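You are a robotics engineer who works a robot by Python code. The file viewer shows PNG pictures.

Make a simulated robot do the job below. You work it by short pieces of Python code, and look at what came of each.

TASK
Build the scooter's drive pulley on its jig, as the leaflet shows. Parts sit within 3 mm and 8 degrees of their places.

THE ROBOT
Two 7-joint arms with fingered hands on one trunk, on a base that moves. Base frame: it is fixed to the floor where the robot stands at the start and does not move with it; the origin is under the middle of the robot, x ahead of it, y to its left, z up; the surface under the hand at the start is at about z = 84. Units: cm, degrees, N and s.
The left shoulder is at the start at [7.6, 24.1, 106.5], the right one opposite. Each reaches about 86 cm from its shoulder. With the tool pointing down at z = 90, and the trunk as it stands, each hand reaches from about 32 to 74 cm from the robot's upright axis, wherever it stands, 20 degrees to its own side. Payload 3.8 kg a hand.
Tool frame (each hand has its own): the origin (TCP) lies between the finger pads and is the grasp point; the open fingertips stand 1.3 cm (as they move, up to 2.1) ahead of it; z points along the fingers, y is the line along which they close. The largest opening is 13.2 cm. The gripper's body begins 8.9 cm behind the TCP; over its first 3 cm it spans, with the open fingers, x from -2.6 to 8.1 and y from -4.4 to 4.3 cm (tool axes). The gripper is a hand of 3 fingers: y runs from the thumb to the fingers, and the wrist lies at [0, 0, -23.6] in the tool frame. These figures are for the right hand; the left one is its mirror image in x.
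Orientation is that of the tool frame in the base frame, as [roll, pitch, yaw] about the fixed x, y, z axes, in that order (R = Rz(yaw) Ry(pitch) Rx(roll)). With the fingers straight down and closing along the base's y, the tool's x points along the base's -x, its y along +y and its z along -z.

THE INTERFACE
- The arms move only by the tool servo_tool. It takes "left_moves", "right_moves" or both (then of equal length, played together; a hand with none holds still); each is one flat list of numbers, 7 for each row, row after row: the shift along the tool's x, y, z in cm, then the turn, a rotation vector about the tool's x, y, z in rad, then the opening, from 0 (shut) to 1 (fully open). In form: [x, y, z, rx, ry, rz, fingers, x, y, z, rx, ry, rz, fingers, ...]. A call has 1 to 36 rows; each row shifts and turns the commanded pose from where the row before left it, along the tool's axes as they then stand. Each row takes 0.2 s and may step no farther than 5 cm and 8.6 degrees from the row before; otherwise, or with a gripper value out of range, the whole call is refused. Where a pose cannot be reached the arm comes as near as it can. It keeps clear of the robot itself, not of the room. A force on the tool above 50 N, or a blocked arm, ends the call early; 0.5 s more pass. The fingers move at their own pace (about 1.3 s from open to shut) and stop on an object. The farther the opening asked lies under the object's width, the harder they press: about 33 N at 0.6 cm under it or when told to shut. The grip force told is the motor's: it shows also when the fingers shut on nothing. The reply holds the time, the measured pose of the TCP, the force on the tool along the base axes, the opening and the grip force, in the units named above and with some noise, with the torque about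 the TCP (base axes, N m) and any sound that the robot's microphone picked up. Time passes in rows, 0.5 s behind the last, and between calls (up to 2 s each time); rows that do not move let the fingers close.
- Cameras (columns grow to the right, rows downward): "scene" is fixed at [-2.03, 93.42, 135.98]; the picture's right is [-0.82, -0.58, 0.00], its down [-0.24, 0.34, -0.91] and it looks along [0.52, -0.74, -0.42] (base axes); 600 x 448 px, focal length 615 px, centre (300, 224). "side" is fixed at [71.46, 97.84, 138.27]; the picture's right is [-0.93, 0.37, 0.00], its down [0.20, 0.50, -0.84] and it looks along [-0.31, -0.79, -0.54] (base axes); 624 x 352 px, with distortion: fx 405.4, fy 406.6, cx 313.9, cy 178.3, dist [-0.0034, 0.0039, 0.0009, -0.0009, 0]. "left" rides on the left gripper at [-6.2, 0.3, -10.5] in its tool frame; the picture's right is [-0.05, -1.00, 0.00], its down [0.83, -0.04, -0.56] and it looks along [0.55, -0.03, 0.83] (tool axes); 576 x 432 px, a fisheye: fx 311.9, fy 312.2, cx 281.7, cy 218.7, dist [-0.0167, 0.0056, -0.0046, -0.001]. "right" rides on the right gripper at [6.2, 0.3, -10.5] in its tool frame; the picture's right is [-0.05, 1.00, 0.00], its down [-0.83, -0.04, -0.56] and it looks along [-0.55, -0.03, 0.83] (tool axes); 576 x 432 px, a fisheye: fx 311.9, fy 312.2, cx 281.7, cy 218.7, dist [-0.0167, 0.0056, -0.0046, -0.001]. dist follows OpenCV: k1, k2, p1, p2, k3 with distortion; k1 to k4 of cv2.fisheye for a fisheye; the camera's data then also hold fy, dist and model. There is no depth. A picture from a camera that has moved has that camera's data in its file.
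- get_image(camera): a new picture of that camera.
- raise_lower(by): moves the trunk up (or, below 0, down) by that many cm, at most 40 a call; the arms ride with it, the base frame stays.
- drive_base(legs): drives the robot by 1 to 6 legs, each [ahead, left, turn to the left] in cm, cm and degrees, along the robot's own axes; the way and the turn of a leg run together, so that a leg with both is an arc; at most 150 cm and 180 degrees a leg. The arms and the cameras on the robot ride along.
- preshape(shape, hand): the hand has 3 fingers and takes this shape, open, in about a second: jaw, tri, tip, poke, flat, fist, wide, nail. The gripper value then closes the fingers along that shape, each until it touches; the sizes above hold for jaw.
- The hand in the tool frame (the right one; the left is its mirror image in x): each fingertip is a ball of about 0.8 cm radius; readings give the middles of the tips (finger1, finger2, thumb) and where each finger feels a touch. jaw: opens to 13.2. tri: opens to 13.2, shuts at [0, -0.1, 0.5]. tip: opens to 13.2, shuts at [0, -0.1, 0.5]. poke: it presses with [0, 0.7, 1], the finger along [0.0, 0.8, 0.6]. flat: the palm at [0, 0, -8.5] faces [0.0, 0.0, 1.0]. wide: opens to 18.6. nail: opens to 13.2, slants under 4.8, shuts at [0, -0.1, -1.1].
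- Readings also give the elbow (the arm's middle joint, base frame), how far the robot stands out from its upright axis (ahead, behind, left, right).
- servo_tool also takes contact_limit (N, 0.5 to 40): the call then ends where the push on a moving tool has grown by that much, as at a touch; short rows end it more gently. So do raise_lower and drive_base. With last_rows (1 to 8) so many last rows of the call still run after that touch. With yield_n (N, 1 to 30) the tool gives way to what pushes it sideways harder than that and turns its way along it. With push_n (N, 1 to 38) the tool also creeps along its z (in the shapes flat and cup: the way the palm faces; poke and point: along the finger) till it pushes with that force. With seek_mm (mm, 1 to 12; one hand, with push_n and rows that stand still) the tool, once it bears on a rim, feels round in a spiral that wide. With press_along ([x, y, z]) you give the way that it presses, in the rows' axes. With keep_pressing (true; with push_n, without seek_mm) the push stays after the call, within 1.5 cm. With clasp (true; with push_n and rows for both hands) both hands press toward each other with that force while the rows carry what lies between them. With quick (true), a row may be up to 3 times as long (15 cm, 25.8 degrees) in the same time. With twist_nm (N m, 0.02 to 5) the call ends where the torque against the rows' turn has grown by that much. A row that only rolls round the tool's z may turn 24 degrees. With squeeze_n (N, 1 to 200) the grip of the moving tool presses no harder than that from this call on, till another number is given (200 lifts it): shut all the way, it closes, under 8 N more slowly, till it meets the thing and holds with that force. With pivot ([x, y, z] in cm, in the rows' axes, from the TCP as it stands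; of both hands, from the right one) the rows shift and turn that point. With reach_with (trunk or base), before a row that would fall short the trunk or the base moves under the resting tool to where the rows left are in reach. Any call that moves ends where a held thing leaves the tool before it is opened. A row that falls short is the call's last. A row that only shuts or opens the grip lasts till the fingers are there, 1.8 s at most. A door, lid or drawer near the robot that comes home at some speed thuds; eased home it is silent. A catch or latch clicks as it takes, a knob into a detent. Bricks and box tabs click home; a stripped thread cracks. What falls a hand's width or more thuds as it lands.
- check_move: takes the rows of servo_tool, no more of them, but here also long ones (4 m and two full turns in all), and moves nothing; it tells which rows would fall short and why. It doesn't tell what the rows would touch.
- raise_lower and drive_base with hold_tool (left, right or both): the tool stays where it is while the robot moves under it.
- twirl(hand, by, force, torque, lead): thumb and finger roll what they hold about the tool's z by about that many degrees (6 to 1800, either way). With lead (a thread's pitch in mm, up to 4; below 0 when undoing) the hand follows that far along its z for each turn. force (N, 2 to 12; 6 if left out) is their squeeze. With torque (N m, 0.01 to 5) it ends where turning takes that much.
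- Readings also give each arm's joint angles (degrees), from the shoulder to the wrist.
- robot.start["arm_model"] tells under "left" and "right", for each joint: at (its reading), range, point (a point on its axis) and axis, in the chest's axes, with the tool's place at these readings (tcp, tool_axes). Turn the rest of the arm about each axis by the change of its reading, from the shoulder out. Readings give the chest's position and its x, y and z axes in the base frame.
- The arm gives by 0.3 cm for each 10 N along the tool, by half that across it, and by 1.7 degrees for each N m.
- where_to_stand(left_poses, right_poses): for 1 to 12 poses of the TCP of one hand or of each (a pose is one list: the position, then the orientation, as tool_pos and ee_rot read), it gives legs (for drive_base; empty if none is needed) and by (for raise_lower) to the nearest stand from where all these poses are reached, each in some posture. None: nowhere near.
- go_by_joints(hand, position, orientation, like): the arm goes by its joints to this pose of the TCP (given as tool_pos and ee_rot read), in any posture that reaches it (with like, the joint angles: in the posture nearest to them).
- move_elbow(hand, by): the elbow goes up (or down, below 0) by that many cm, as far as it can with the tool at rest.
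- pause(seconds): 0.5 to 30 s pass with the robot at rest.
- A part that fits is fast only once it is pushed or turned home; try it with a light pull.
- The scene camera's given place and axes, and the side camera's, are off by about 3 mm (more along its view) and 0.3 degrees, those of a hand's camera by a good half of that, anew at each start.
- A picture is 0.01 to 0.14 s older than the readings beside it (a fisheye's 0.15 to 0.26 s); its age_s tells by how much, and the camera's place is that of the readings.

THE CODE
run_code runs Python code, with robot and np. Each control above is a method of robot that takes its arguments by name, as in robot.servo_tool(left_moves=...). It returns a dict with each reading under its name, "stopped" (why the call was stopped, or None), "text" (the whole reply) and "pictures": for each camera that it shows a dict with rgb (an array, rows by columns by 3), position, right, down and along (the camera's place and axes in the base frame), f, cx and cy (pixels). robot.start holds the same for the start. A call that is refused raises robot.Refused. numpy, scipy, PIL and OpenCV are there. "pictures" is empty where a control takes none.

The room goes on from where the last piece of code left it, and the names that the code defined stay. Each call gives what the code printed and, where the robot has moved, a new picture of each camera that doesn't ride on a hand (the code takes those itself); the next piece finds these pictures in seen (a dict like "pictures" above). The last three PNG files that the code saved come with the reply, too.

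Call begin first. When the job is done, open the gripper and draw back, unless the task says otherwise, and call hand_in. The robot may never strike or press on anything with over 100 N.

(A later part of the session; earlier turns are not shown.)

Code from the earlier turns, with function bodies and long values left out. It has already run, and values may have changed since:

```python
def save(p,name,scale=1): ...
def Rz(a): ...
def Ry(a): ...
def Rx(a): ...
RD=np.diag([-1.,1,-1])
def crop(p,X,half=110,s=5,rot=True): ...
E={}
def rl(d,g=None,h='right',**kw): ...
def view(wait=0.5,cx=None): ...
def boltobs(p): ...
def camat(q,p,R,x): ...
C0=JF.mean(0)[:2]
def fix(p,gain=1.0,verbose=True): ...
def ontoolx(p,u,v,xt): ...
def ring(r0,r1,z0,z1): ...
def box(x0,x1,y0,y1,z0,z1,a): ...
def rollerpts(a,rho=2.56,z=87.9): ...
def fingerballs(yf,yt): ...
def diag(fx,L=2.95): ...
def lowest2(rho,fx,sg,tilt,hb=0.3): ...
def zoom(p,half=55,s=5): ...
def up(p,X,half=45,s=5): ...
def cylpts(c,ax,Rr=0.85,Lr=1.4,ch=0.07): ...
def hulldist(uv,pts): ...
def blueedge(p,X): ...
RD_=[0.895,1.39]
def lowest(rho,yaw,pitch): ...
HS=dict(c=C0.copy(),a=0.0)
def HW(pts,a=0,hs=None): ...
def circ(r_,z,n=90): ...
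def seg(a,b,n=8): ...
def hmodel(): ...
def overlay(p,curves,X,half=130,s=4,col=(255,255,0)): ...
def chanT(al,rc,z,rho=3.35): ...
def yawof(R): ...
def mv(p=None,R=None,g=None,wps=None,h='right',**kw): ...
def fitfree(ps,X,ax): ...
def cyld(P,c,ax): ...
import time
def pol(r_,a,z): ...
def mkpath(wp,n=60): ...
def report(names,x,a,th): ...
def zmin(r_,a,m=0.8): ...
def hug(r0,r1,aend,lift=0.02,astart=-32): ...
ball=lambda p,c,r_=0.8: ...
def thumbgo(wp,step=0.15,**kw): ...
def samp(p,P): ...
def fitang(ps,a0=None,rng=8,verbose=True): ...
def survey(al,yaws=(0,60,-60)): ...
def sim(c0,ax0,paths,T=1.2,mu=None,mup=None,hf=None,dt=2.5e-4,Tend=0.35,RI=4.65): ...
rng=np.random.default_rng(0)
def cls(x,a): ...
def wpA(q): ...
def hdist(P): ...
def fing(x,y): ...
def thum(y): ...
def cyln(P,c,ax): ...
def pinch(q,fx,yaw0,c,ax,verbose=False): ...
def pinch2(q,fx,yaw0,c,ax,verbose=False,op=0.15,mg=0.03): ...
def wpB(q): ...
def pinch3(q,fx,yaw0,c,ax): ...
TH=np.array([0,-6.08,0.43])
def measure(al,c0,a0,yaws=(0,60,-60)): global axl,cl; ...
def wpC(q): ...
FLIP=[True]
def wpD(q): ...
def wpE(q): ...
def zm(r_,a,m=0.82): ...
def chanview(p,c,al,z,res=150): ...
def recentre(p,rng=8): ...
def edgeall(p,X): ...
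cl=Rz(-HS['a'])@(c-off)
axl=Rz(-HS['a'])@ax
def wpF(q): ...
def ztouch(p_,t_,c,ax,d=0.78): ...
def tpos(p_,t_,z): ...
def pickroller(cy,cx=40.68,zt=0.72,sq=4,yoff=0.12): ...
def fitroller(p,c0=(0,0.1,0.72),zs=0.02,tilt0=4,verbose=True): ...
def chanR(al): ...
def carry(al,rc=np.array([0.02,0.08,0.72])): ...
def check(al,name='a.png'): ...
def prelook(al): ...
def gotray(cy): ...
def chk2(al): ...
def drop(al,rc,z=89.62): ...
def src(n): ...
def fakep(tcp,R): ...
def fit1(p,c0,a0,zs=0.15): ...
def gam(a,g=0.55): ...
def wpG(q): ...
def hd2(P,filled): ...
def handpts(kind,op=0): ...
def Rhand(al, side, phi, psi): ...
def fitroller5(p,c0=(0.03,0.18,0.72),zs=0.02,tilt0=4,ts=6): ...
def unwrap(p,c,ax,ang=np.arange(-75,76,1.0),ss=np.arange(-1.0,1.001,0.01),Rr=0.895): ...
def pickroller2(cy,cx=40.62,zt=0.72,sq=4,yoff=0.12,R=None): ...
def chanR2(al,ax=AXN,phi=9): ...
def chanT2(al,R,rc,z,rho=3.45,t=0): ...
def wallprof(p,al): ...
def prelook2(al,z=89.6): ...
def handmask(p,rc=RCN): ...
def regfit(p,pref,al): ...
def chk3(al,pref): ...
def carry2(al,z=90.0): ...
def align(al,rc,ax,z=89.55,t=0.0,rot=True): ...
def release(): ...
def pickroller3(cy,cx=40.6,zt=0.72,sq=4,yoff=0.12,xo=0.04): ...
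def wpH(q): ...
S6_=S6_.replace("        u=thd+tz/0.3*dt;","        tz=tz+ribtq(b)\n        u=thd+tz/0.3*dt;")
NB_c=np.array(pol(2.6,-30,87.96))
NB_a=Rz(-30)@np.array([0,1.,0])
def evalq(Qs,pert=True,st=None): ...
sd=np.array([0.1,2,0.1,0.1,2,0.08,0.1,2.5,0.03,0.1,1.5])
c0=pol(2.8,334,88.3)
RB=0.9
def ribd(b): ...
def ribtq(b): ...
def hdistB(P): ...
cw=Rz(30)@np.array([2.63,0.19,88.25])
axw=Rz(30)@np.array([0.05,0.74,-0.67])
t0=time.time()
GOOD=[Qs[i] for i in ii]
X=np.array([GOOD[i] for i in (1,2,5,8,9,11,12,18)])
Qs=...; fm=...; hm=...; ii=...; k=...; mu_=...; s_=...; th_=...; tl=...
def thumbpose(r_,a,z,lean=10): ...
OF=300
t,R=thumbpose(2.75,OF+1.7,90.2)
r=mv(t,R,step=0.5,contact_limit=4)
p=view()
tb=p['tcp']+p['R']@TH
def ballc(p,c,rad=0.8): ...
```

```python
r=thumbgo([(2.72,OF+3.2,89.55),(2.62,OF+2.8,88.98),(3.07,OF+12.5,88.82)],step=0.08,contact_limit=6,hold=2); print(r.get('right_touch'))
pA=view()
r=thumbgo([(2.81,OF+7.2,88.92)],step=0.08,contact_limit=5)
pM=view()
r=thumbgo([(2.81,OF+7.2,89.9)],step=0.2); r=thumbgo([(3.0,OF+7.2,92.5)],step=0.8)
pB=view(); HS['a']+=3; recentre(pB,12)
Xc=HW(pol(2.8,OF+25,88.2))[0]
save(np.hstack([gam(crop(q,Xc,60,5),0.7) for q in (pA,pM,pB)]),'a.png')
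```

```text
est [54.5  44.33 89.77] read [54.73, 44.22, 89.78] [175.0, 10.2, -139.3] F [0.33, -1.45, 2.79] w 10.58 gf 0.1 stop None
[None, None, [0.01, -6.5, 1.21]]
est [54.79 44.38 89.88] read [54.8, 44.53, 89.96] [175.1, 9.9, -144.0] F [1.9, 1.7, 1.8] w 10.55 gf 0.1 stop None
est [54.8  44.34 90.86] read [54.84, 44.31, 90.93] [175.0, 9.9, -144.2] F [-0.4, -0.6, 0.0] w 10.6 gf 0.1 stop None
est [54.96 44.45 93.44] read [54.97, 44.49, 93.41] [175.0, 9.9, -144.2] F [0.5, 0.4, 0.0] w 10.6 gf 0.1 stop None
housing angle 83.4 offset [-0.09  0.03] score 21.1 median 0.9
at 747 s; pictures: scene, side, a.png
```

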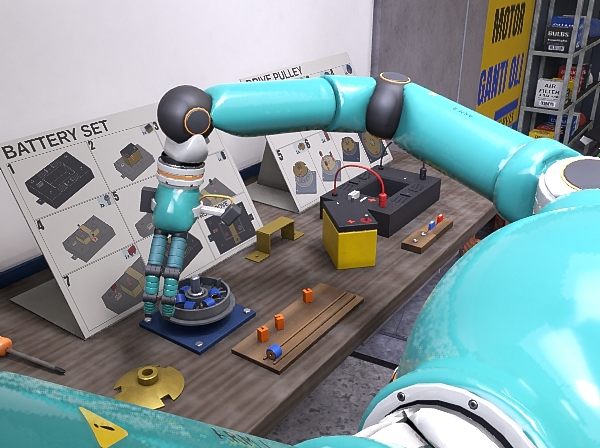

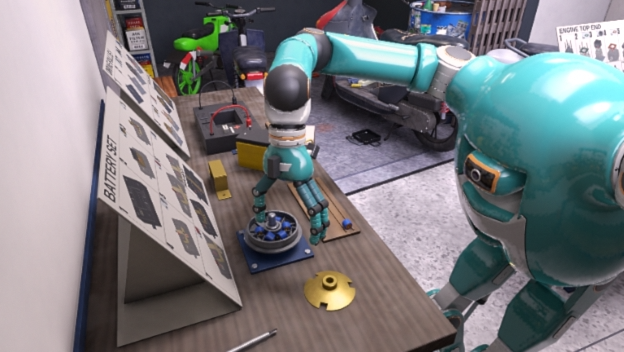

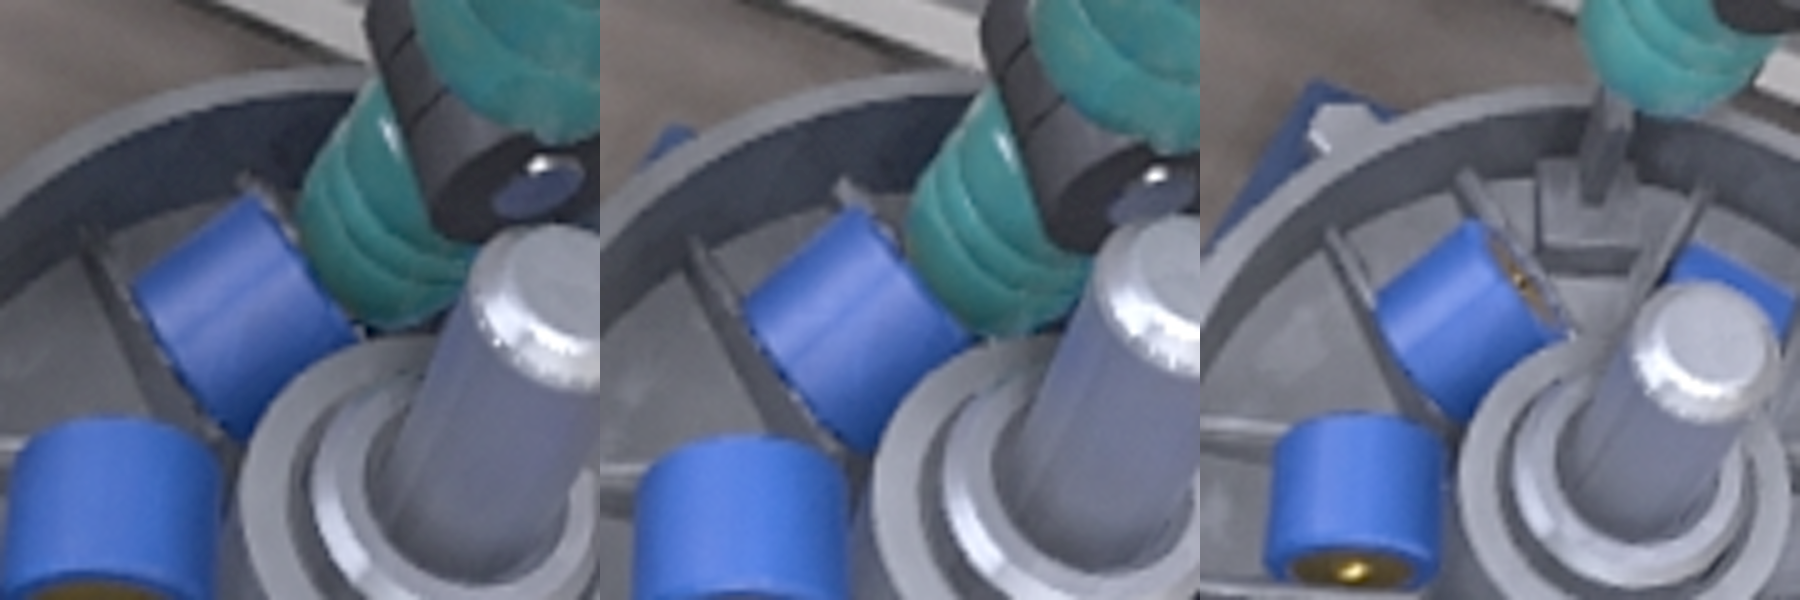

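```python
S7_=S6_.replace("len(WP)-88,.08)],0.78]","len(WP)-88,.08)],0.83]")
exec(S7_); print('0.83' in S7_)
def wpC(P): return np.array([Rz(30)@np.array(w) for w in P])
def mkpathC(P,n=60):
    P=wpC(P); s_=np.r_[0,np.cumsum(np.linalg.norm(np.diff(P,axis=0),axis=1))]
    return np.array([[np.interp(q,s_,P[:,k]) for k in range(3)] for q in np.linspace(0,s_[-1],n)])
Qs=[];nm=[]
for rho in (2.45,2.65,2.85):
    for z0,z1 in ((88.85,88.85),(88.95,88.95),(88.85,89.0),(89.0,88.85)):
        for t1 in (-1.1,-0.95,-0.8):
            Qs.append([(rho,-1.42,89.6),(rho,-1.42,z0),(rho,t1,z1),(rho,-1.5,z1+0.05),(rho,-1.5,89.8)]); nm.append((rho,z0,z1,t1))
V=[(0.3,1.0,3000),(0.38,1.0,3000),(0.48,1.1,3000),(0.38,1.0,70)]; A=np.array(V*len(Qs))
x_,a_,th_=simB(cw,axw,[mkpathC(q) for q in Qs for v in V],T=1.1,mu=A[:,0],mup=A[:,1],hf=A[:,2],RI=4.7,Tend=0.25)
tl=np.degrees(np.arcsin(np.abs(a_[:,2]))).reshape(len(Qs),-1)
for q,t_,f,h in zip(nm,tl,simB.fmax.reshape(len(Qs),-1),simB.hm.reshape(len(Qs),-1)): print(q,t_.round(),f.round(1),h[0].round(2))
```

```text
True
(2.45, 88.85, 88.85, -1.1) [33. 36. 38. 38.] [0.2 0.3 0.4 0.3] 0.69
(2.45, 88.85, 88.85, -0.95) [33. 35. 35. 36.] [0.8 0.8 0.8 0.3] 0.69
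(2.45, 88.85, 88.85, -0.8) [33. 34. 34. 35.] [1.3 1.3 1.3 0.3] 0.69
(2.45, 88.95, 88.95, -1.1) [38. 39. 43. 40.] [0.2 0.2 0.4 0.1] 0.71
(2.45, 88.95, 88.95, -0.95) [36. 40. 42. 40.] [0.7 0.7 0.8 0.2] 0.71
(2.45, 88.95, 88.95, -0.8) [36. 36. 40. 39.] [1.3 1.3 1.3 0.2] 0.71
(2.45, 88.85, 89.0, -1.1) [37. 40. 37. 42.] [0.1 0.2 0.2 0.2] 0.72
(2.45, 88.85, 89.0, -0.95) [35. 37. 37. 44.] [0.6 0.7 0.8 0.3] 0.72
(2.45, 88.85, 89.0, -0.8) [35. 38. 34. 37.] [1.2 1.3 1.3 0.3] 0.72
(2.45, 89.0, 88.85, -1.1) [35. 39. 40. 38.] [0.4 0.4 0.4 0.4] 0.69
(2.45, 89.0, 88.85, -0.95) [33. 37. 40. 38.] [0.7 0.7 0.8 0.5] 0.69
(2.45, 89.0, 88.85, -0.8) [33. 36. 39. 33.] [1.3 1.2 1.2 0.6] 0.69
(2.65, 88.85, 88.85, -1.1) [36. 36. 36. 41.] [0.3 0.3 0.4 0.2] 0.69
(2.65, 88.85, 88.85, -0.95) [38. 35. 35. 41.] [0.8 0.8 0.8 0.1] 0.69
(2.65, 88.85, 88.85, -0.8) [38. 35. 34. 40.] [1.3 1.3 1.3 0.2] 0.69
(2.65, 88.95, 88.95, -1.1) [41. 36. 42. 43.] [0.2 0.3 0.4 0.1] 0.69
(2.65, 88.95, 88.95, -0.95) [37. 36. 42. 43.] [0.7 0.7 0.8 0.1] 0.69
(2.65, 88.95, 88.95, -0.8) [39. 36. 37. 42.] [1.3 1.3 1.3 0.1] 0.69
(2.65, 88.85, 89.0, -1.1) [37. 39. 36. 44.] [0.2 0.3 0.3 0.1] 0.69
(2.65, 88.85, 89.0, -0.95) [36. 36. 35. 43.] [0.7 0.7 0.8 0. ] 0.69
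(2.65, 88.85, 89.0, -0.8) [39. 35. 38. 44.] [1.2 1.3 1.3 0.1] 0.69
(2.65, 89.0, 88.85, -1.1) [36. 36. 41. 41.] [0.3 0.3 0.4 0.3] 0.69
(2.65, 89.0, 88.85, -0.95) [34. 35. 40. 39.] [0.7 0.7 0.8 0.4] 0.69
(2.65, 89.0, 88.85, -0.8) [35. 35. 39. 39.] [1.3 1.2 1.2 0.4] 0.69
(2.85, 88.85, 88.85, -1.1) [36. 36. 37. 47.] [0.3 0.3 0.4 6.7] 0.51
(2.85, 88.85, 88.85, -0.95) [38. 34. 36. 43.] [0.8 0.8 0.8 6.5] 0.51
(2.85, 88.85, 88.85, -0.8) [38. 35. 34. 34.] [1.3 1.3 1.3 6.4] 0.51
(2.85, 88.95, 88.95, -1.1) [38. 40. 43. 47.] [0.2 0.3 0.4 5.8] 0.51
(2.85, 88.95, 88.95, -0.95) [37. 37. 41. 44.] [0.7 0.7 0.8 5.6] 0.51
(2.85, 88.95, 88.95, -0.8) [36. 36. 37. 41.] [1.3 1.3 1.3 5.6] 0.51
(2.85, 88.85, 89.0, -1.1) [37. 43. 37. 46.] [0.2 0.3 0.3 6.6] 0.51
(2.85, 88.85, 89.0, -0.95) [42. 39. 37. 43.] [0.7 0.7 0.8 6.4] 0.51
(2.85, 88.85, 89.0, -0.8) [43. 35. 35. 42.] [1.2 1.2 1.3 6.4] 0.51
(2.85, 89.0, 88.85, -1.1) [36. 37. 41. 48.] [0.3 0.3 0.4 6.5] 0.51
(2.85, 89.0, 88.85, -0.95) [35. 37. 40. 44.] [0.7 0.7 0.8 6.4] 0.51
(2.85, 89.0, 88.85, -0.8) [35. 35. 39. 42.] [1.3 1.2 1.2 6.3] 0.51
at 747 s; pictures: none, as the robot has not moved
```

```python
TH2=np.array([0.02,-6.2,0.47]); ims=[]
for qq in (pA,pM):
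    xA=fitang([qq],HS['a'],12); offA=np.r_[C0+xA[1:],0]; tw=qq['tcp']+qq['R']@TH2; tb=Rz(-300-xA[0])@(tw-offA); print('thumb r,a,z',np.hypot(*tb[:2]).round(2),np.degrees(np.arctan2(tb[1],tb[0])).round(1),tb[2].round(2),(Rz(-30)@tb).round(2),hd2(tb[None]@Rz(60).T,[30,150]),cyld(tb,cw,axw/np.linalg.norm(axw)))
    sv=dict(HS); HS['a']=xA[0]; HS['c']=offA[:2]
    ims.append(gam(overlay(qq,hmodel()+[ballc(qq,tw,0.85),cylpts(HW(cl)[0],Rz(HS['a'])@axl,*RD_)[::3]],tw,75,6),0.7)); HS.update(sv)
save(np.hstack(ims),'b.png')
mv(np.r_[E['right']['p'][:2],95.5],g=0.8,quiet=True)
a0=[Rz(330)@np.array([0,np.cos(t),-np.sin(t)]) for t in np.radians([30,45])]
im=measure(330-360,c0,a0,yaws=(0,-60,60))
print((Rz(-330)@cl).round(2),(Rz(-330)@axl).round(2))
save(im,'a.png')
```

```text
housing angle 85.8 offset [-0.16  0.08] score 18.2 median 1.1
thumb r,a,z 3.06 3.2 88.77 [ 2.73 -1.38 88.77] [0.82413992] [0.81125544]
housing angle 85.0 offset [-0.21 -0.02] score 17.9 median 1.2
thumb r,a,z 2.89 1.3 88.89 [ 2.54 -1.39 88.89] [0.81287509] [0.90532891]
housing angle 83.5 offset [-0.07 -0.03] score 21.3 median 1.0
now r 2.65 a -25 z 88.17 axis(r,t,z) [ 0.09  0.76 -0.64] turn 0
[ 2.64  0.21 88.17] [ 0.03  0.77 -0.64]
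at 756 s; pictures: scene, side, b.png, a.png
```

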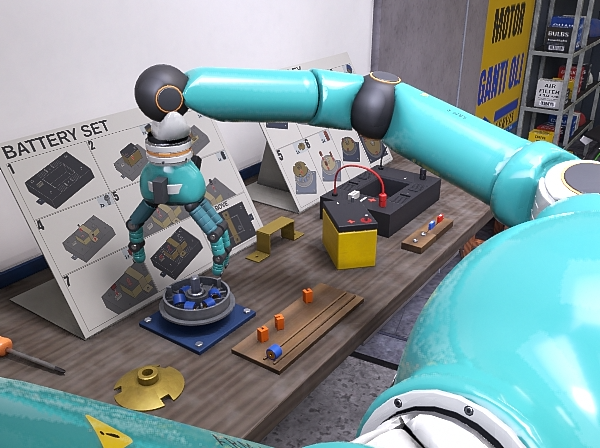

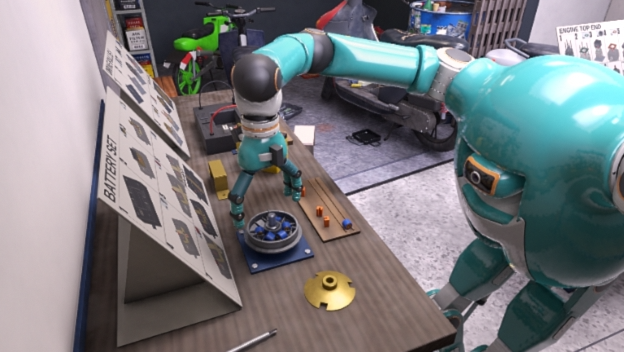

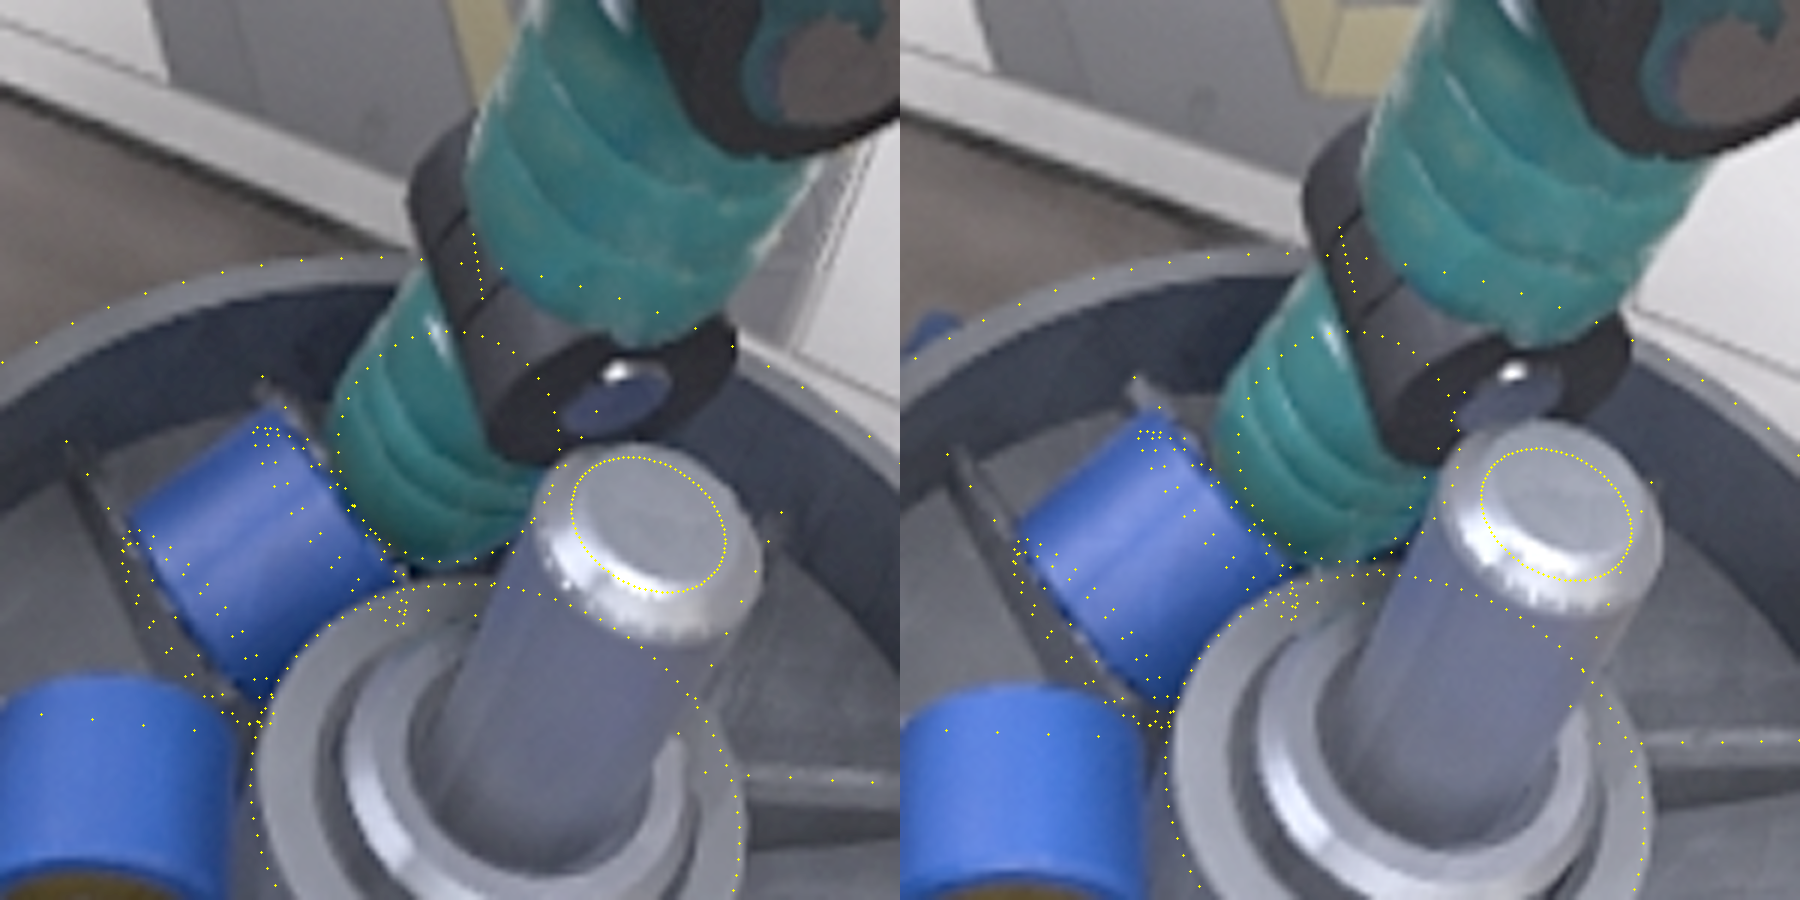

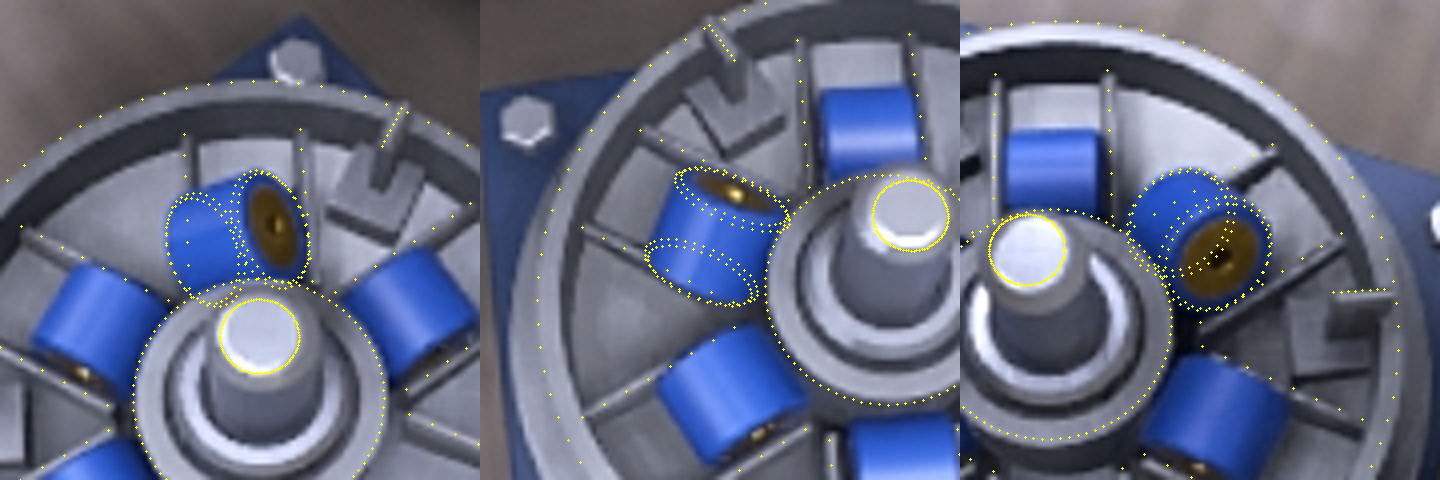

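```python
exec(S6_.replace("len(WP)-88,.08)],0.78]","len(WP)-88,.08)],BR]")); BR=0.88
cw=Rz(30)@np.array([2.64,0.2,88.26]); axw=Rz(30)@np.array([0.03,0.77,-0.64]); axw/=np.linalg.norm(axw)
def pathT(q):
    p0,t0_,d0,dp1,dt1,dz1,dp2,dt2,dz2=q
    z0=ztouch(p0,t0_,cw,axw,BR) or 89.5
    P=np.cumsum([[p0,t0_,z0+0.15],[0,0,-0.15-d0],[dp1,dt1,dz1],[dp2,dt2,dz2],[0,0,0.6]],0)
    return mkpathC(P)
def evalT(Qs,pert=0.04,hfr=(55,90),pf=None):
    N=len(Qs); dp=rng.normal(0,pert,(N,3)); pf=pathT if pf is None else pf
    x_,a_,th_=simB(cw,axw,[pf(q)+d for q,d in zip(Qs,dp)],T=0.9,mu=rng.uniform(0.32,0.48,N),mup=rng.uniform(0.8,1.2,N),hf=rng.uniform(*hfr,N),RI=4.7,Tend=0.3)
    return cls(x_,a_),th_,np.degrees(np.arcsin(np.abs(a_[:,2]))),simB.hm.copy(),simB.fmax.copy()
mu_=np.array([2.4,0.35,0.12,0.8,-0.2,-0.05,0.8,-0.3,-0.1]); s_=np.array([0.3,0.4,0.06,0.3,0.3,0.1,0.3,0.3,0.12])
t0=time.time()
for it in range(4):
    Qs=mu_+s_*rng.normal(size=(260,9))
    k,th_,tl,hm,fm=evalT(Qs)
    cost=tl+100*np.maximum(0.88-hm,0)+3*np.maximum(fm-5,0)+50*(k<1)
    ii=np.argsort(cost)[:30]; mu_=Qs[ii].mean(0); s_=Qs[ii].std(0)*0.95
    print(it,(k==2).sum(),(k<1).sum(),np.percentile(tl,[10,30,50,70,90]).round(),np.median(hm).round(2),np.median(fm).round(1),mu_.round(2).tolist(),s_.round(2).tolist(),round(time.time()-t0))
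for i in ii[:12]: print(k[i],round(tl[i]),np.round(Qs[i],2).tolist(),'F%.1f'%fm[i],round(th_[i]),hm[i].round(2))
```

```text
0 13 8 [29. 40. 42. 43. 46.] 1.03 2.8 [2.28, 0.51, 0.13, 0.96, -0.21, -0.06, 0.84, -0.25, -0.11] [0.26, 0.33, 0.06, 0.33, 0.23, 0.1, 0.32, 0.25, 0.09] 96
1 17 20 [26. 39. 41. 42. 44.] 1.01 4.0 [2.24, 0.49, 0.14, 1.1, -0.17, -0.1, 1.01, -0.23, -0.11] [0.23, 0.19, 0.06, 0.22, 0.15, 0.1, 0.34, 0.2, 0.11] 185
2 70 28 [ 0. 22. 37. 41. 43.] 0.96 4.6 [2.23, 0.42, 0.13, 1.26, -0.13, -0.06, 1.18, -0.25, -0.07] [0.17, 0.14, 0.05, 0.2, 0.11, 0.07, 0.23, 0.2, 0.07] 261
3 155 2 [ 0.  0.  0. 34. 42.] 0.96 3.9 [2.27, 0.39, 0.13, 1.32, -0.13, -0.05, 1.22, -0.24, -0.05] [0.12, 0.12, 0.05, 0.19, 0.09, 0.05, 0.23, 0.23, 0.06] 327
2 0 [2.14, 0.41, 0.18, 1.43, -0.14, -0.02, 1.16, 0.45, 0.04] F3.9 0 1.01
2 0 [1.97, 0.37, 0.13, 1.72, -0.06, -0.11, 0.95, -0.08, 0.03] F4.9 8 0.93
2 0 [2.17, 0.43, 0.08, 1.08, -0.17, 0.02, 1.39, -0.15, -0.18] F3.1 0 0.97
2 0 [2.07, 0.19, 0.15, 1.41, -0.06, 0.05, 1.22, -0.08, -0.06] F3.7 7 1.02
2 0 [2.37, 0.51, 0.08, 1.36, -0.14, -0.12, 0.93, -0.31, -0.0] F3.5 0 0.99
2 0 [2.47, 0.36, 0.17, 1.34, -0.22, -0.07, 1.19, 0.12, -0.09] F2.6 4 1.0
2 0 [2.12, 0.32, 0.11, 1.61, -0.07, -0.06, 0.95, -0.07, -0.1] F3.4 8 0.98
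2 0 [2.08, 0.17, 0.18, 1.46, -0.03, -0.01, 1.49, -0.1, -0.03] F4.0 9 1.0
2 0 [2.32, 0.45, 0.11, 1.22, -0.11, -0.1, 1.39, -0.51, -0.06] F3.1 0 0.98
2 0 [2.45, 0.46, 0.13, 0.95, -0.22, -0.12, 1.18, -0.0, -0.02] F3.2 0 0.97
2 0 [2.22, 0.42, 0.12, 1.26, -0.1, -0.01, 0.88, -0.31, -0.0] F3.1 0 1.12
2 0 [2.32, 0.28, 0.09, 1.15, -0.01, -0.11, 1.41, -0.42, -0.1] F2.9 0 1.01
at 756 s; pictures: none, as the robot has not moved
```

```python
for it in range(3):
    Qs=mu_+s_*rng.normal(size=(240,9))
    k,th_,tl,hm,fm=evalT(Qs,0.05)
    cost=tl+100*np.maximum(0.92-hm,0)+2*np.maximum(fm-4,0)+50*(k<1)+rng.uniform(0,1,len(tl))
    ii=np.nonzero(cost<4)[0]; w=Qs[ii].mean(0); mu_=w+0.5*(w-Qs.mean(0)); s_=Qs[ii].std(0)*0.75
    print(it,(k==2).sum(),(k<1).sum(),np.percentile(tl,[10,30,50,70,90]).round(),np.median(hm).round(2),np.median(fm).round(1),mu_.round(2).tolist(),s_.round(2).tolist(),round(time.time()-t0))
print((pathT(mu_)[::4]@Rz(30)).round(2))
```

```text
0 157 0 [ 0.  0.  0. 30. 42.] 0.99 3.5 [2.23, 0.38, 0.13, 1.32, -0.11, -0.05, 1.27, -0.28, -0.04] [0.08, 0.08, 0.03, 0.12, 0.06, 0.03, 0.15, 0.15, 0.04] 415
1 201 0 [ 0.  0.  0.  0. 33.] 0.99 3.5 [2.23, 0.38, 0.12, 1.32, -0.1, -0.05, 1.28, -0.3, -0.03] [0.06, 0.06, 0.02, 0.09, 0.04, 0.03, 0.11, 0.1, 0.03] 493
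2 214 0 [ 0.  0.  0.  0. 27.] 1.01 3.3 [2.23, 0.38, 0.12, 1.33, -0.09, -0.05, 1.28, -0.3, -0.03] [0.04, 0.04, 0.02, 0.07, 0.03, 0.02, 0.09, 0.08, 0.02] 563
[[ 2.230e+00  3.800e-01  9.034e+01]
 [ 2.230e+00  3.800e-01  9.010e+01]
 [ 2.430e+00  3.700e-01  9.006e+01]
 [ 2.670e+00  3.500e-01  9.005e+01]
 [ 2.910e+00  3.300e-01  9.004e+01]
 [ 3.150e+00  3.100e-01  9.003e+01]
 [ 3.390e+00  3.000e-01  9.003e+01]
 [ 3.620e+00  2.700e-01  9.002e+01]
 [ 3.850e+00  2.200e-01  9.001e+01]
 [ 4.090e+00  1.600e-01  9.001e+01]
 [ 4.320e+00  1.100e-01  9.000e+01]
 [ 4.550e+00  5.000e-02  8.999e+01]
 [ 4.780e+00 -0.000e+00  8.999e+01]
 [ 4.840e+00 -2.000e-02  9.017e+01]
 [ 4.840e+00 -2.000e-02  9.041e+01]]
at 756 s; pictures: none, as the robot has not moved
```

```python
TH=np.array([0.02,-6.15,0.47])
Rq=Rz(330+HS['a'])@Rx(3)@RD
def tpos(p_,t_,z): return HW([p_,t_,z],330)[0]-Rq@TH
r=mv(tpos(2.23,0.38,94),Rq,step=2,quiet=True); r=mv(tpos(2.23,0.38,90.8),step=1,contact_limit=4)
p=view(); recentre(p); tw=p['tcp']+p['R']@TH
save(gam(overlay(p,hmodel()+[ballc(p,tw,0.9),cylpts(HW(cl)[0],Rz(HS['a'])@axl,*RD_)[::3]],tw,75,6),0.7),'a.png')
r=mv(tpos(2.23,0.38,90.4),step=0.2,hold=3,nofuse=True); F0=np.array(r['right_mean force'])
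for z in np.arange(90.3,89.85,-0.05):
    r=mv(tpos(2.23,0.38,z),hold=3,nofuse=True,quiet=True); print(round(z,2),r['right_mean force'],r.get('right_touch'))
    if r['right_mean force'][2]>1.2: break
zc=z
```

```text
est [52.14 43.94 91.58] read [52.11, 43.98, 91.51] [177.3, 0.2, -126.4] F [-0.7, 0.6, 0.3] w 10.6 gf 0.0 stop None
housing angle 83.4 offset [-0.15 -0.07] score 20.1 median 2.2
est [52.09 43.83 91.19] read [52.03, 43.89, 91.14] [177.3, 0.2, -126.4] F [0.0, 0.02, 0.01] w 10.6 gf 0.0 stop None
90.3 [-0.09, -0.15, -0.14] None
90.25 [0.17, 0.37, 0.51] None
90.2 [-0.15, -0.1, -0.07] None
90.15 [0.28, 0.1, 0.07] None
90.1 [0.3, -0.03, 0.24] None
90.05 [0.02, -0.02, 0.8] [None, None, [-0.21, -6.4, 1.25]]
90.0 [-0.87, -0.03, 1.68] [None, None, [-0.18, -6.49, 1.32]]
at 768 s; pictures: scene, side, a.png
```

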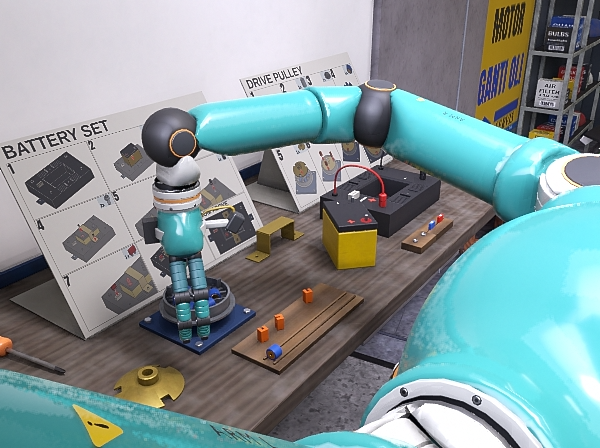

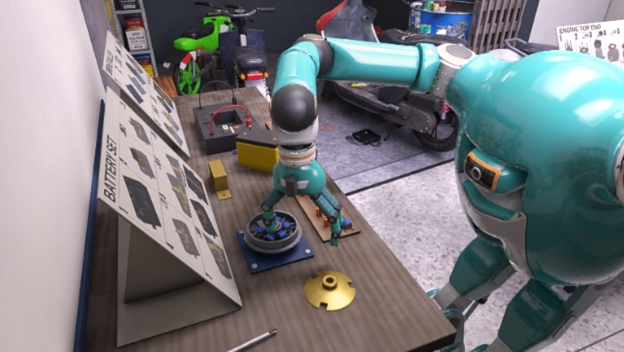

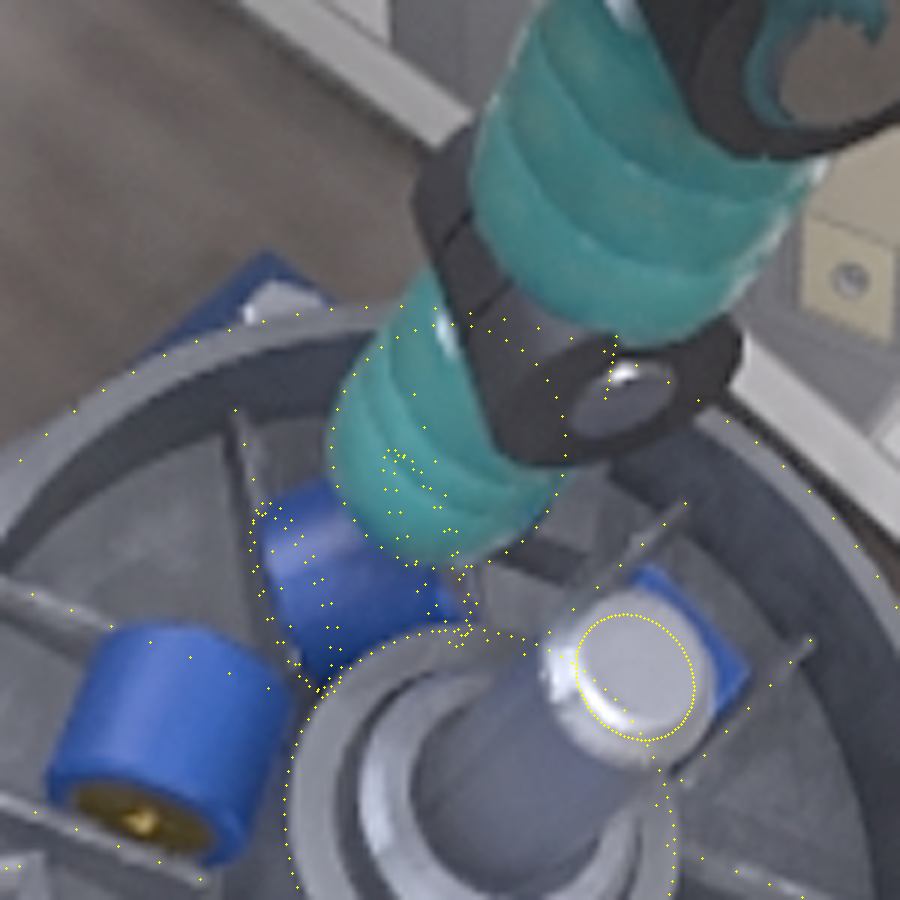

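```python
ims=[]
for w in [(2.9,0.335,90.0),(3.56,0.29,89.98),(4.2,0.14,89.97),(4.84,-0.01,89.95)]:
    r=mv(tpos(*w),step=0.1,contact_limit=8,hold=2,nofuse=True); print(r.get('right_touch')); ims.append(gam(crop(view(),HW(pol(3.2,330,88.2))[0],55,4),0.7))
    if r['stopped']: break
r=rl([0,0,0.8],step=0.15); r=rl([0,0,2.5],step=1)
q=view(1.0); recentre(q,10); ims.append(gam(crop(q,HW(pol(3.2,330,88.2))[0],55,4),0.7))
while len(ims)<6: ims.append(ims[0]*0)
save(np.vstack([np.hstack(ims[:3]),np.hstack(ims[3:])]),'a.png')
```

```text
est [52.52 44.34 90.79] read [52.52, 44.44, 90.78] [177.4, 0.3, -126.5] F [-0.75, 0.28, 1.57] w 10.57 gf 0.0 stop None
[None, None, [-0.05, -6.35, 1.07]]
est [52.95 44.85 90.77] read [52.99, 44.87, 90.92] [177.4, 0.3, -126.5] F [-0.4, 0.35, 1.7] w 10.62 gf 0.1 stop None
[None, None, [0.06, -6.4, 1.15]]
est [53.46 45.27 90.76] read [53.37, 45.2, 90.81] [177.3, 0.2, -126.4] F [-0.28, -0.01, 0.42] w 10.54 gf 0.0 stop None
None
est [53.96 45.69 90.74] read [54.12, 45.47, 90.78] [177.3, 0.3, -126.6] F [0.15, 0.34, -0.13] w 10.54 gf 0.1 stop None
None
est [53.97 45.7  91.53] read [54.02, 45.72, 91.49] [177.3, 0.2, -126.6] F [0.4, 0.5, -0.3] w 10.54 gf 0.1 stop None
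est [53.97 45.71 94.03] read [53.95, 45.74, 94.02] [177.4, 0.2, -126.4] F [0.3, 0.0, -0.7] w 10.54 gf 0.0 stop None
housing angle 82.8 offset [-0.09 -0.04] score 21.3 median 0.9
at 782 s; pictures: scene, side, a.png
```

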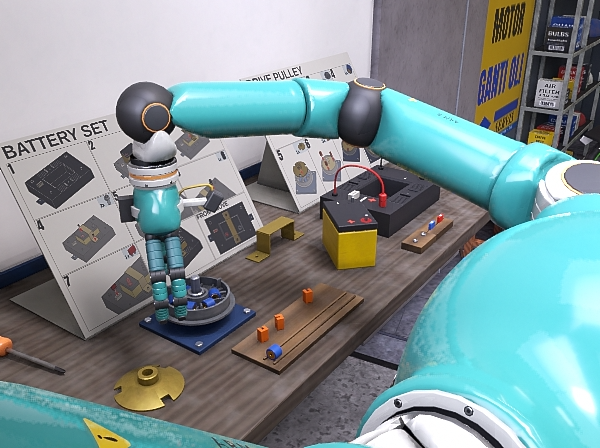

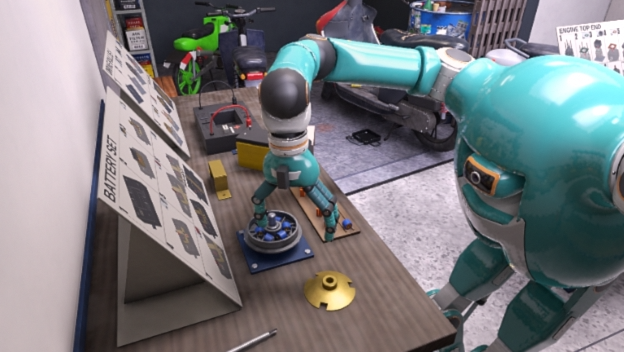

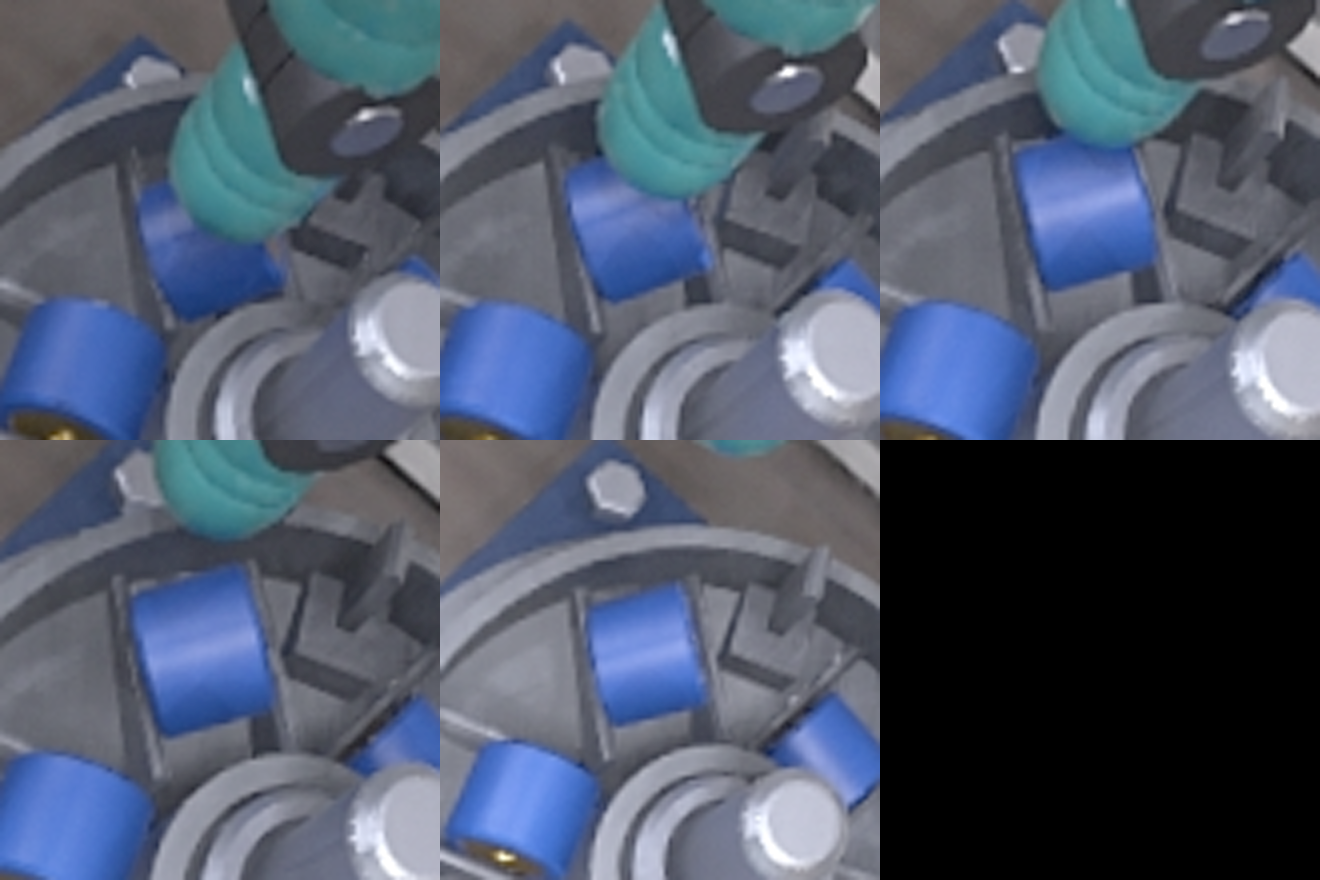

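```python
mv(np.r_[E['right']['p'][:2],95.5],g=0.8,quiet=True)
c0=pol(3.5,333,88.4)
a0=[Rz(330)@np.array([0,np.cos(t),-np.sin(t)]) for t in np.radians([15,30])]
im=measure(330-360,c0,a0,yaws=(0,-60,60))
print((Rz(-330)@cl).round(2),(Rz(-330)@axl).round(2))
save(im,'a.png')
```

```text
housing angle 82.8 offset [-0.05 -0.05] score 21.8 median 0.9
now r 3.28 a -26 z 88.24 axis(r,t,z) [ 0.05  0.88 -0.47] turn 0
[ 3.27  0.21 88.24] [-0.    0.88 -0.47]
at 791 s; pictures: scene, side, a.png
```

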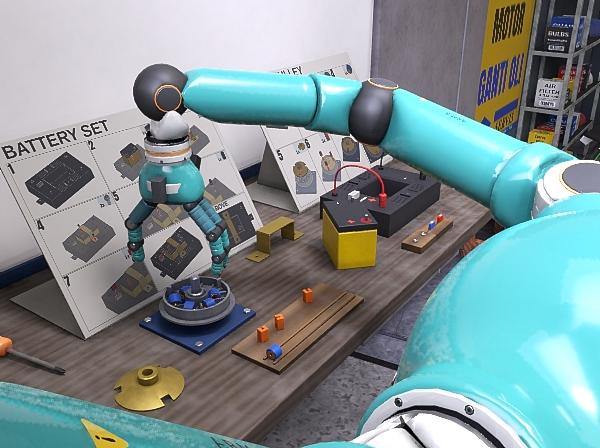

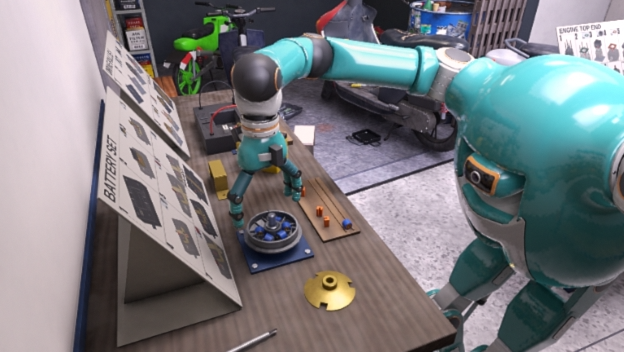

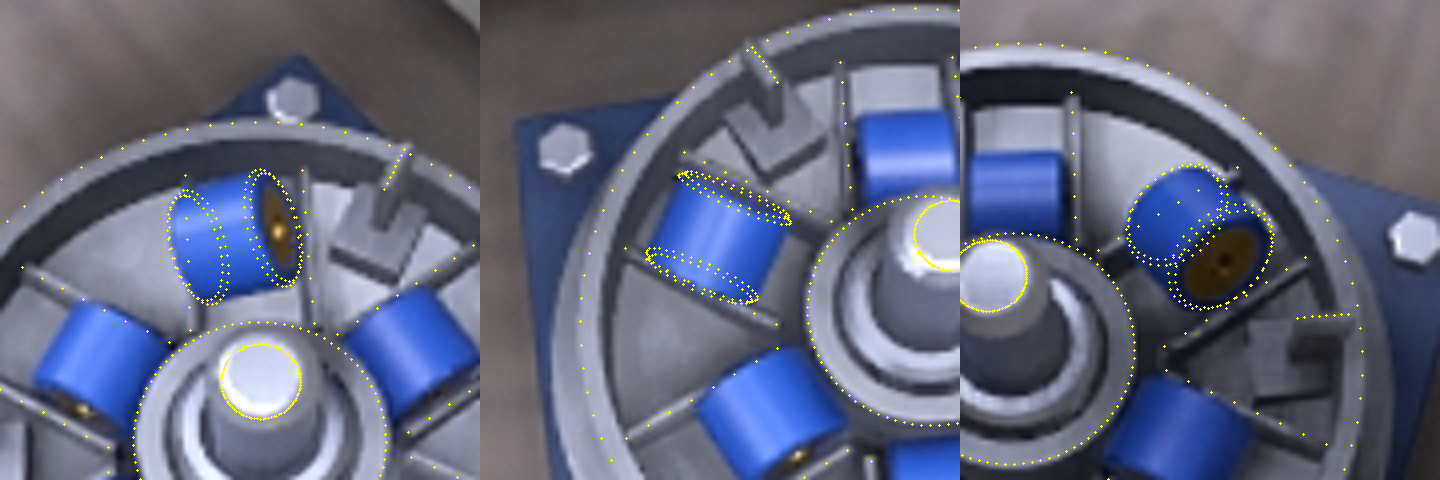

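```python
cw=Rz(30)@np.array([3.27,0.23,88.33]); axw=Rz(30)@np.array([0.0,0.88,-0.475]); axw/=np.linalg.norm(axw)
mu_=np.array([2.8,0.15,0.13,0.8,-0.2,-0.03,0.8,-0.25,-0.08]); s_=np.array([0.2,0.2,0.04,0.2,0.15,0.06,0.2,0.2,0.06])
for it in range(2):
    Qs=mu_+s_*rng.normal(size=(220,9))
    k,th_,tl,hm,fm=evalT(Qs,0.05)
    cost=tl+100*np.maximum(0.9-hm,0)+2*np.maximum(fm-4,0)+50*(k<1)
    ii=np.nonzero(cost<3)[0]; w=Qs[ii].mean(0); mu_=w+0.5*(w-Qs.mean(0)); s_=Qs[ii].std(0)*0.7
    print(it,(k==2).sum(),(k<1).sum(),np.percentile(tl,[10,30,50,70,90]).round(),np.median(hm).round(2),np.median(fm).round(1),mu_.round(2).tolist(),s_.round(2).tolist())
print((pathT(mu_)[::4]@Rz(30)).round(2))
```

```text
0 192 0 [ 0.  0.  0.  0. 28.] 1.06 2.8 [2.77, 0.14, 0.12, 0.77, -0.2, -0.02, 0.8, -0.23, -0.07] [0.13, 0.13, 0.03, 0.12, 0.09, 0.04, 0.15, 0.14, 0.04]
1 214 0 [0. 0. 0. 0. 0.] 1.07 2.7 [2.77, 0.14, 0.12, 0.77, -0.21, -0.02, 0.8, -0.23, -0.07] [0.09, 0.09, 0.02, 0.09, 0.06, 0.03, 0.11, 0.1, 0.03]
[[ 2.770e+00  1.400e-01  9.038e+01]
 [ 2.770e+00  1.400e-01  9.021e+01]
 [ 2.840e+00  1.200e-01  9.011e+01]
 [ 3.000e+00  7.000e-02  9.010e+01]
 [ 3.160e+00  3.000e-02  9.010e+01]
 [ 3.330e+00 -2.000e-02  9.009e+01]
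 [ 3.490e+00 -6.000e-02  9.009e+01]
 [ 3.650e+00 -1.100e-01  9.008e+01]
 [ 3.820e+00 -1.600e-01  9.006e+01]
 [ 3.980e+00 -2.000e-01  9.005e+01]
 [ 4.140e+00 -2.500e-01  9.003e+01]
 [ 4.310e+00 -3.000e-01  9.002e+01]
 [ 4.340e+00 -3.100e-01  9.015e+01]
 [ 4.340e+00 -3.100e-01  9.032e+01]
 [ 4.340e+00 -3.100e-01  9.049e+01]]
at 791 s; pictures: none, as the robot has not moved
```

```python
def topdrag(al,W):
    global Rq
    Rq=Rz(al+HS['a'])@Rx(3)@RD
    tp=lambda p_,t_,z: HW([p_,t_,z],al)[0]-Rq@TH
    p0,t0_=W[0][:2]
    r=mv(tp(p0,t0_,94),Rq,g=0.8,step=2,quiet=True); r=mv(tp(p0,t0_,90.8),step=1,contact_limit=4,quiet=True)
    p=view(); recentre(p)
    r=mv(tp(p0,t0_,90.4),step=0.2,hold=1,nofuse=True,quiet=True)
    for z in np.arange(90.25,89.8,-0.05):
        r=mv(tp(p0,t0_,z),hold=3,nofuse=True,quiet=True); print(round(z,2),r['right_mean force'],r.get('right_touch'))
        if r['right_mean force'][2]>1.4: break
    ims=[]
    for w in W[1:]:
        r=mv(tp(w[0],w[1],z+w[2]),step=0.1,contact_limit=8,hold=2,nofuse=True); ims.append(gam(crop(view(),HW(pol(3.2,al,88.2))[0],55,4),0.7))
        if r['stopped']: break
    r=rl([0,0,0.8],step=0.15,quiet=True); r=rl([0,0,2.5],step=1,quiet=True)
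    q=view(1.0); recentre(q,10); ims.append(gam(crop(q,HW(pol(3.2,al,88.2))[0],55,4),0.7))
    return np.hstack(ims)
save(topdrag(330,[(2.77,0.14,0),(3.54,-0.07,-0.03),(3.95,-0.19,-0.07),(4.34,-0.31,-0.11)]),'a.png')
```

```text
housing angle 82.7 offset [-0.17 -0.08] score 21.5 median 3.1
90.25 [-0.17, -0.05, -0.03] None
90.2 [-0.12, 0.28, -0.01] None
90.15 [0.19, 0.07, -0.19] None
90.1 [0.05, 0.15, 0.05] None
90.05 [0.08, -0.11, 0.77] [None, None, [-0.21, -6.38, 1.23]]
90.0 [-0.39, 0.23, 1.31] [None, None, [-0.25, -6.39, 1.25]]
89.95 [-0.07, -0.05, 1.66] [None, None, [-0.29, -6.44, 1.18]]
est [53.28 44.64 90.71] read [53.33, 44.64, 90.73] [177.2, 0.3, -127.0] F [0.19, -0.31, -0.07] w 10.63 gf 0.0 stop None
est [53.63 44.89 90.67] read [53.75, 44.81, 90.67] [177.2, 0.3, -127.0] F [-0.07, 0.14, -0.14] w 10.63 gf 0.1 stop None
est [53.96 45.13 90.63] read [53.95, 45.08, 90.7] [177.2, 0.3, -127.0] F [0.29, 0.11, -0.05] w 10.63 gf 0.0 stop None
housing angle 82.9 offset [-0.13 -0.1 ] score 21.7 median 1.5
at 814 s; pictures: scene, side, a.png
```

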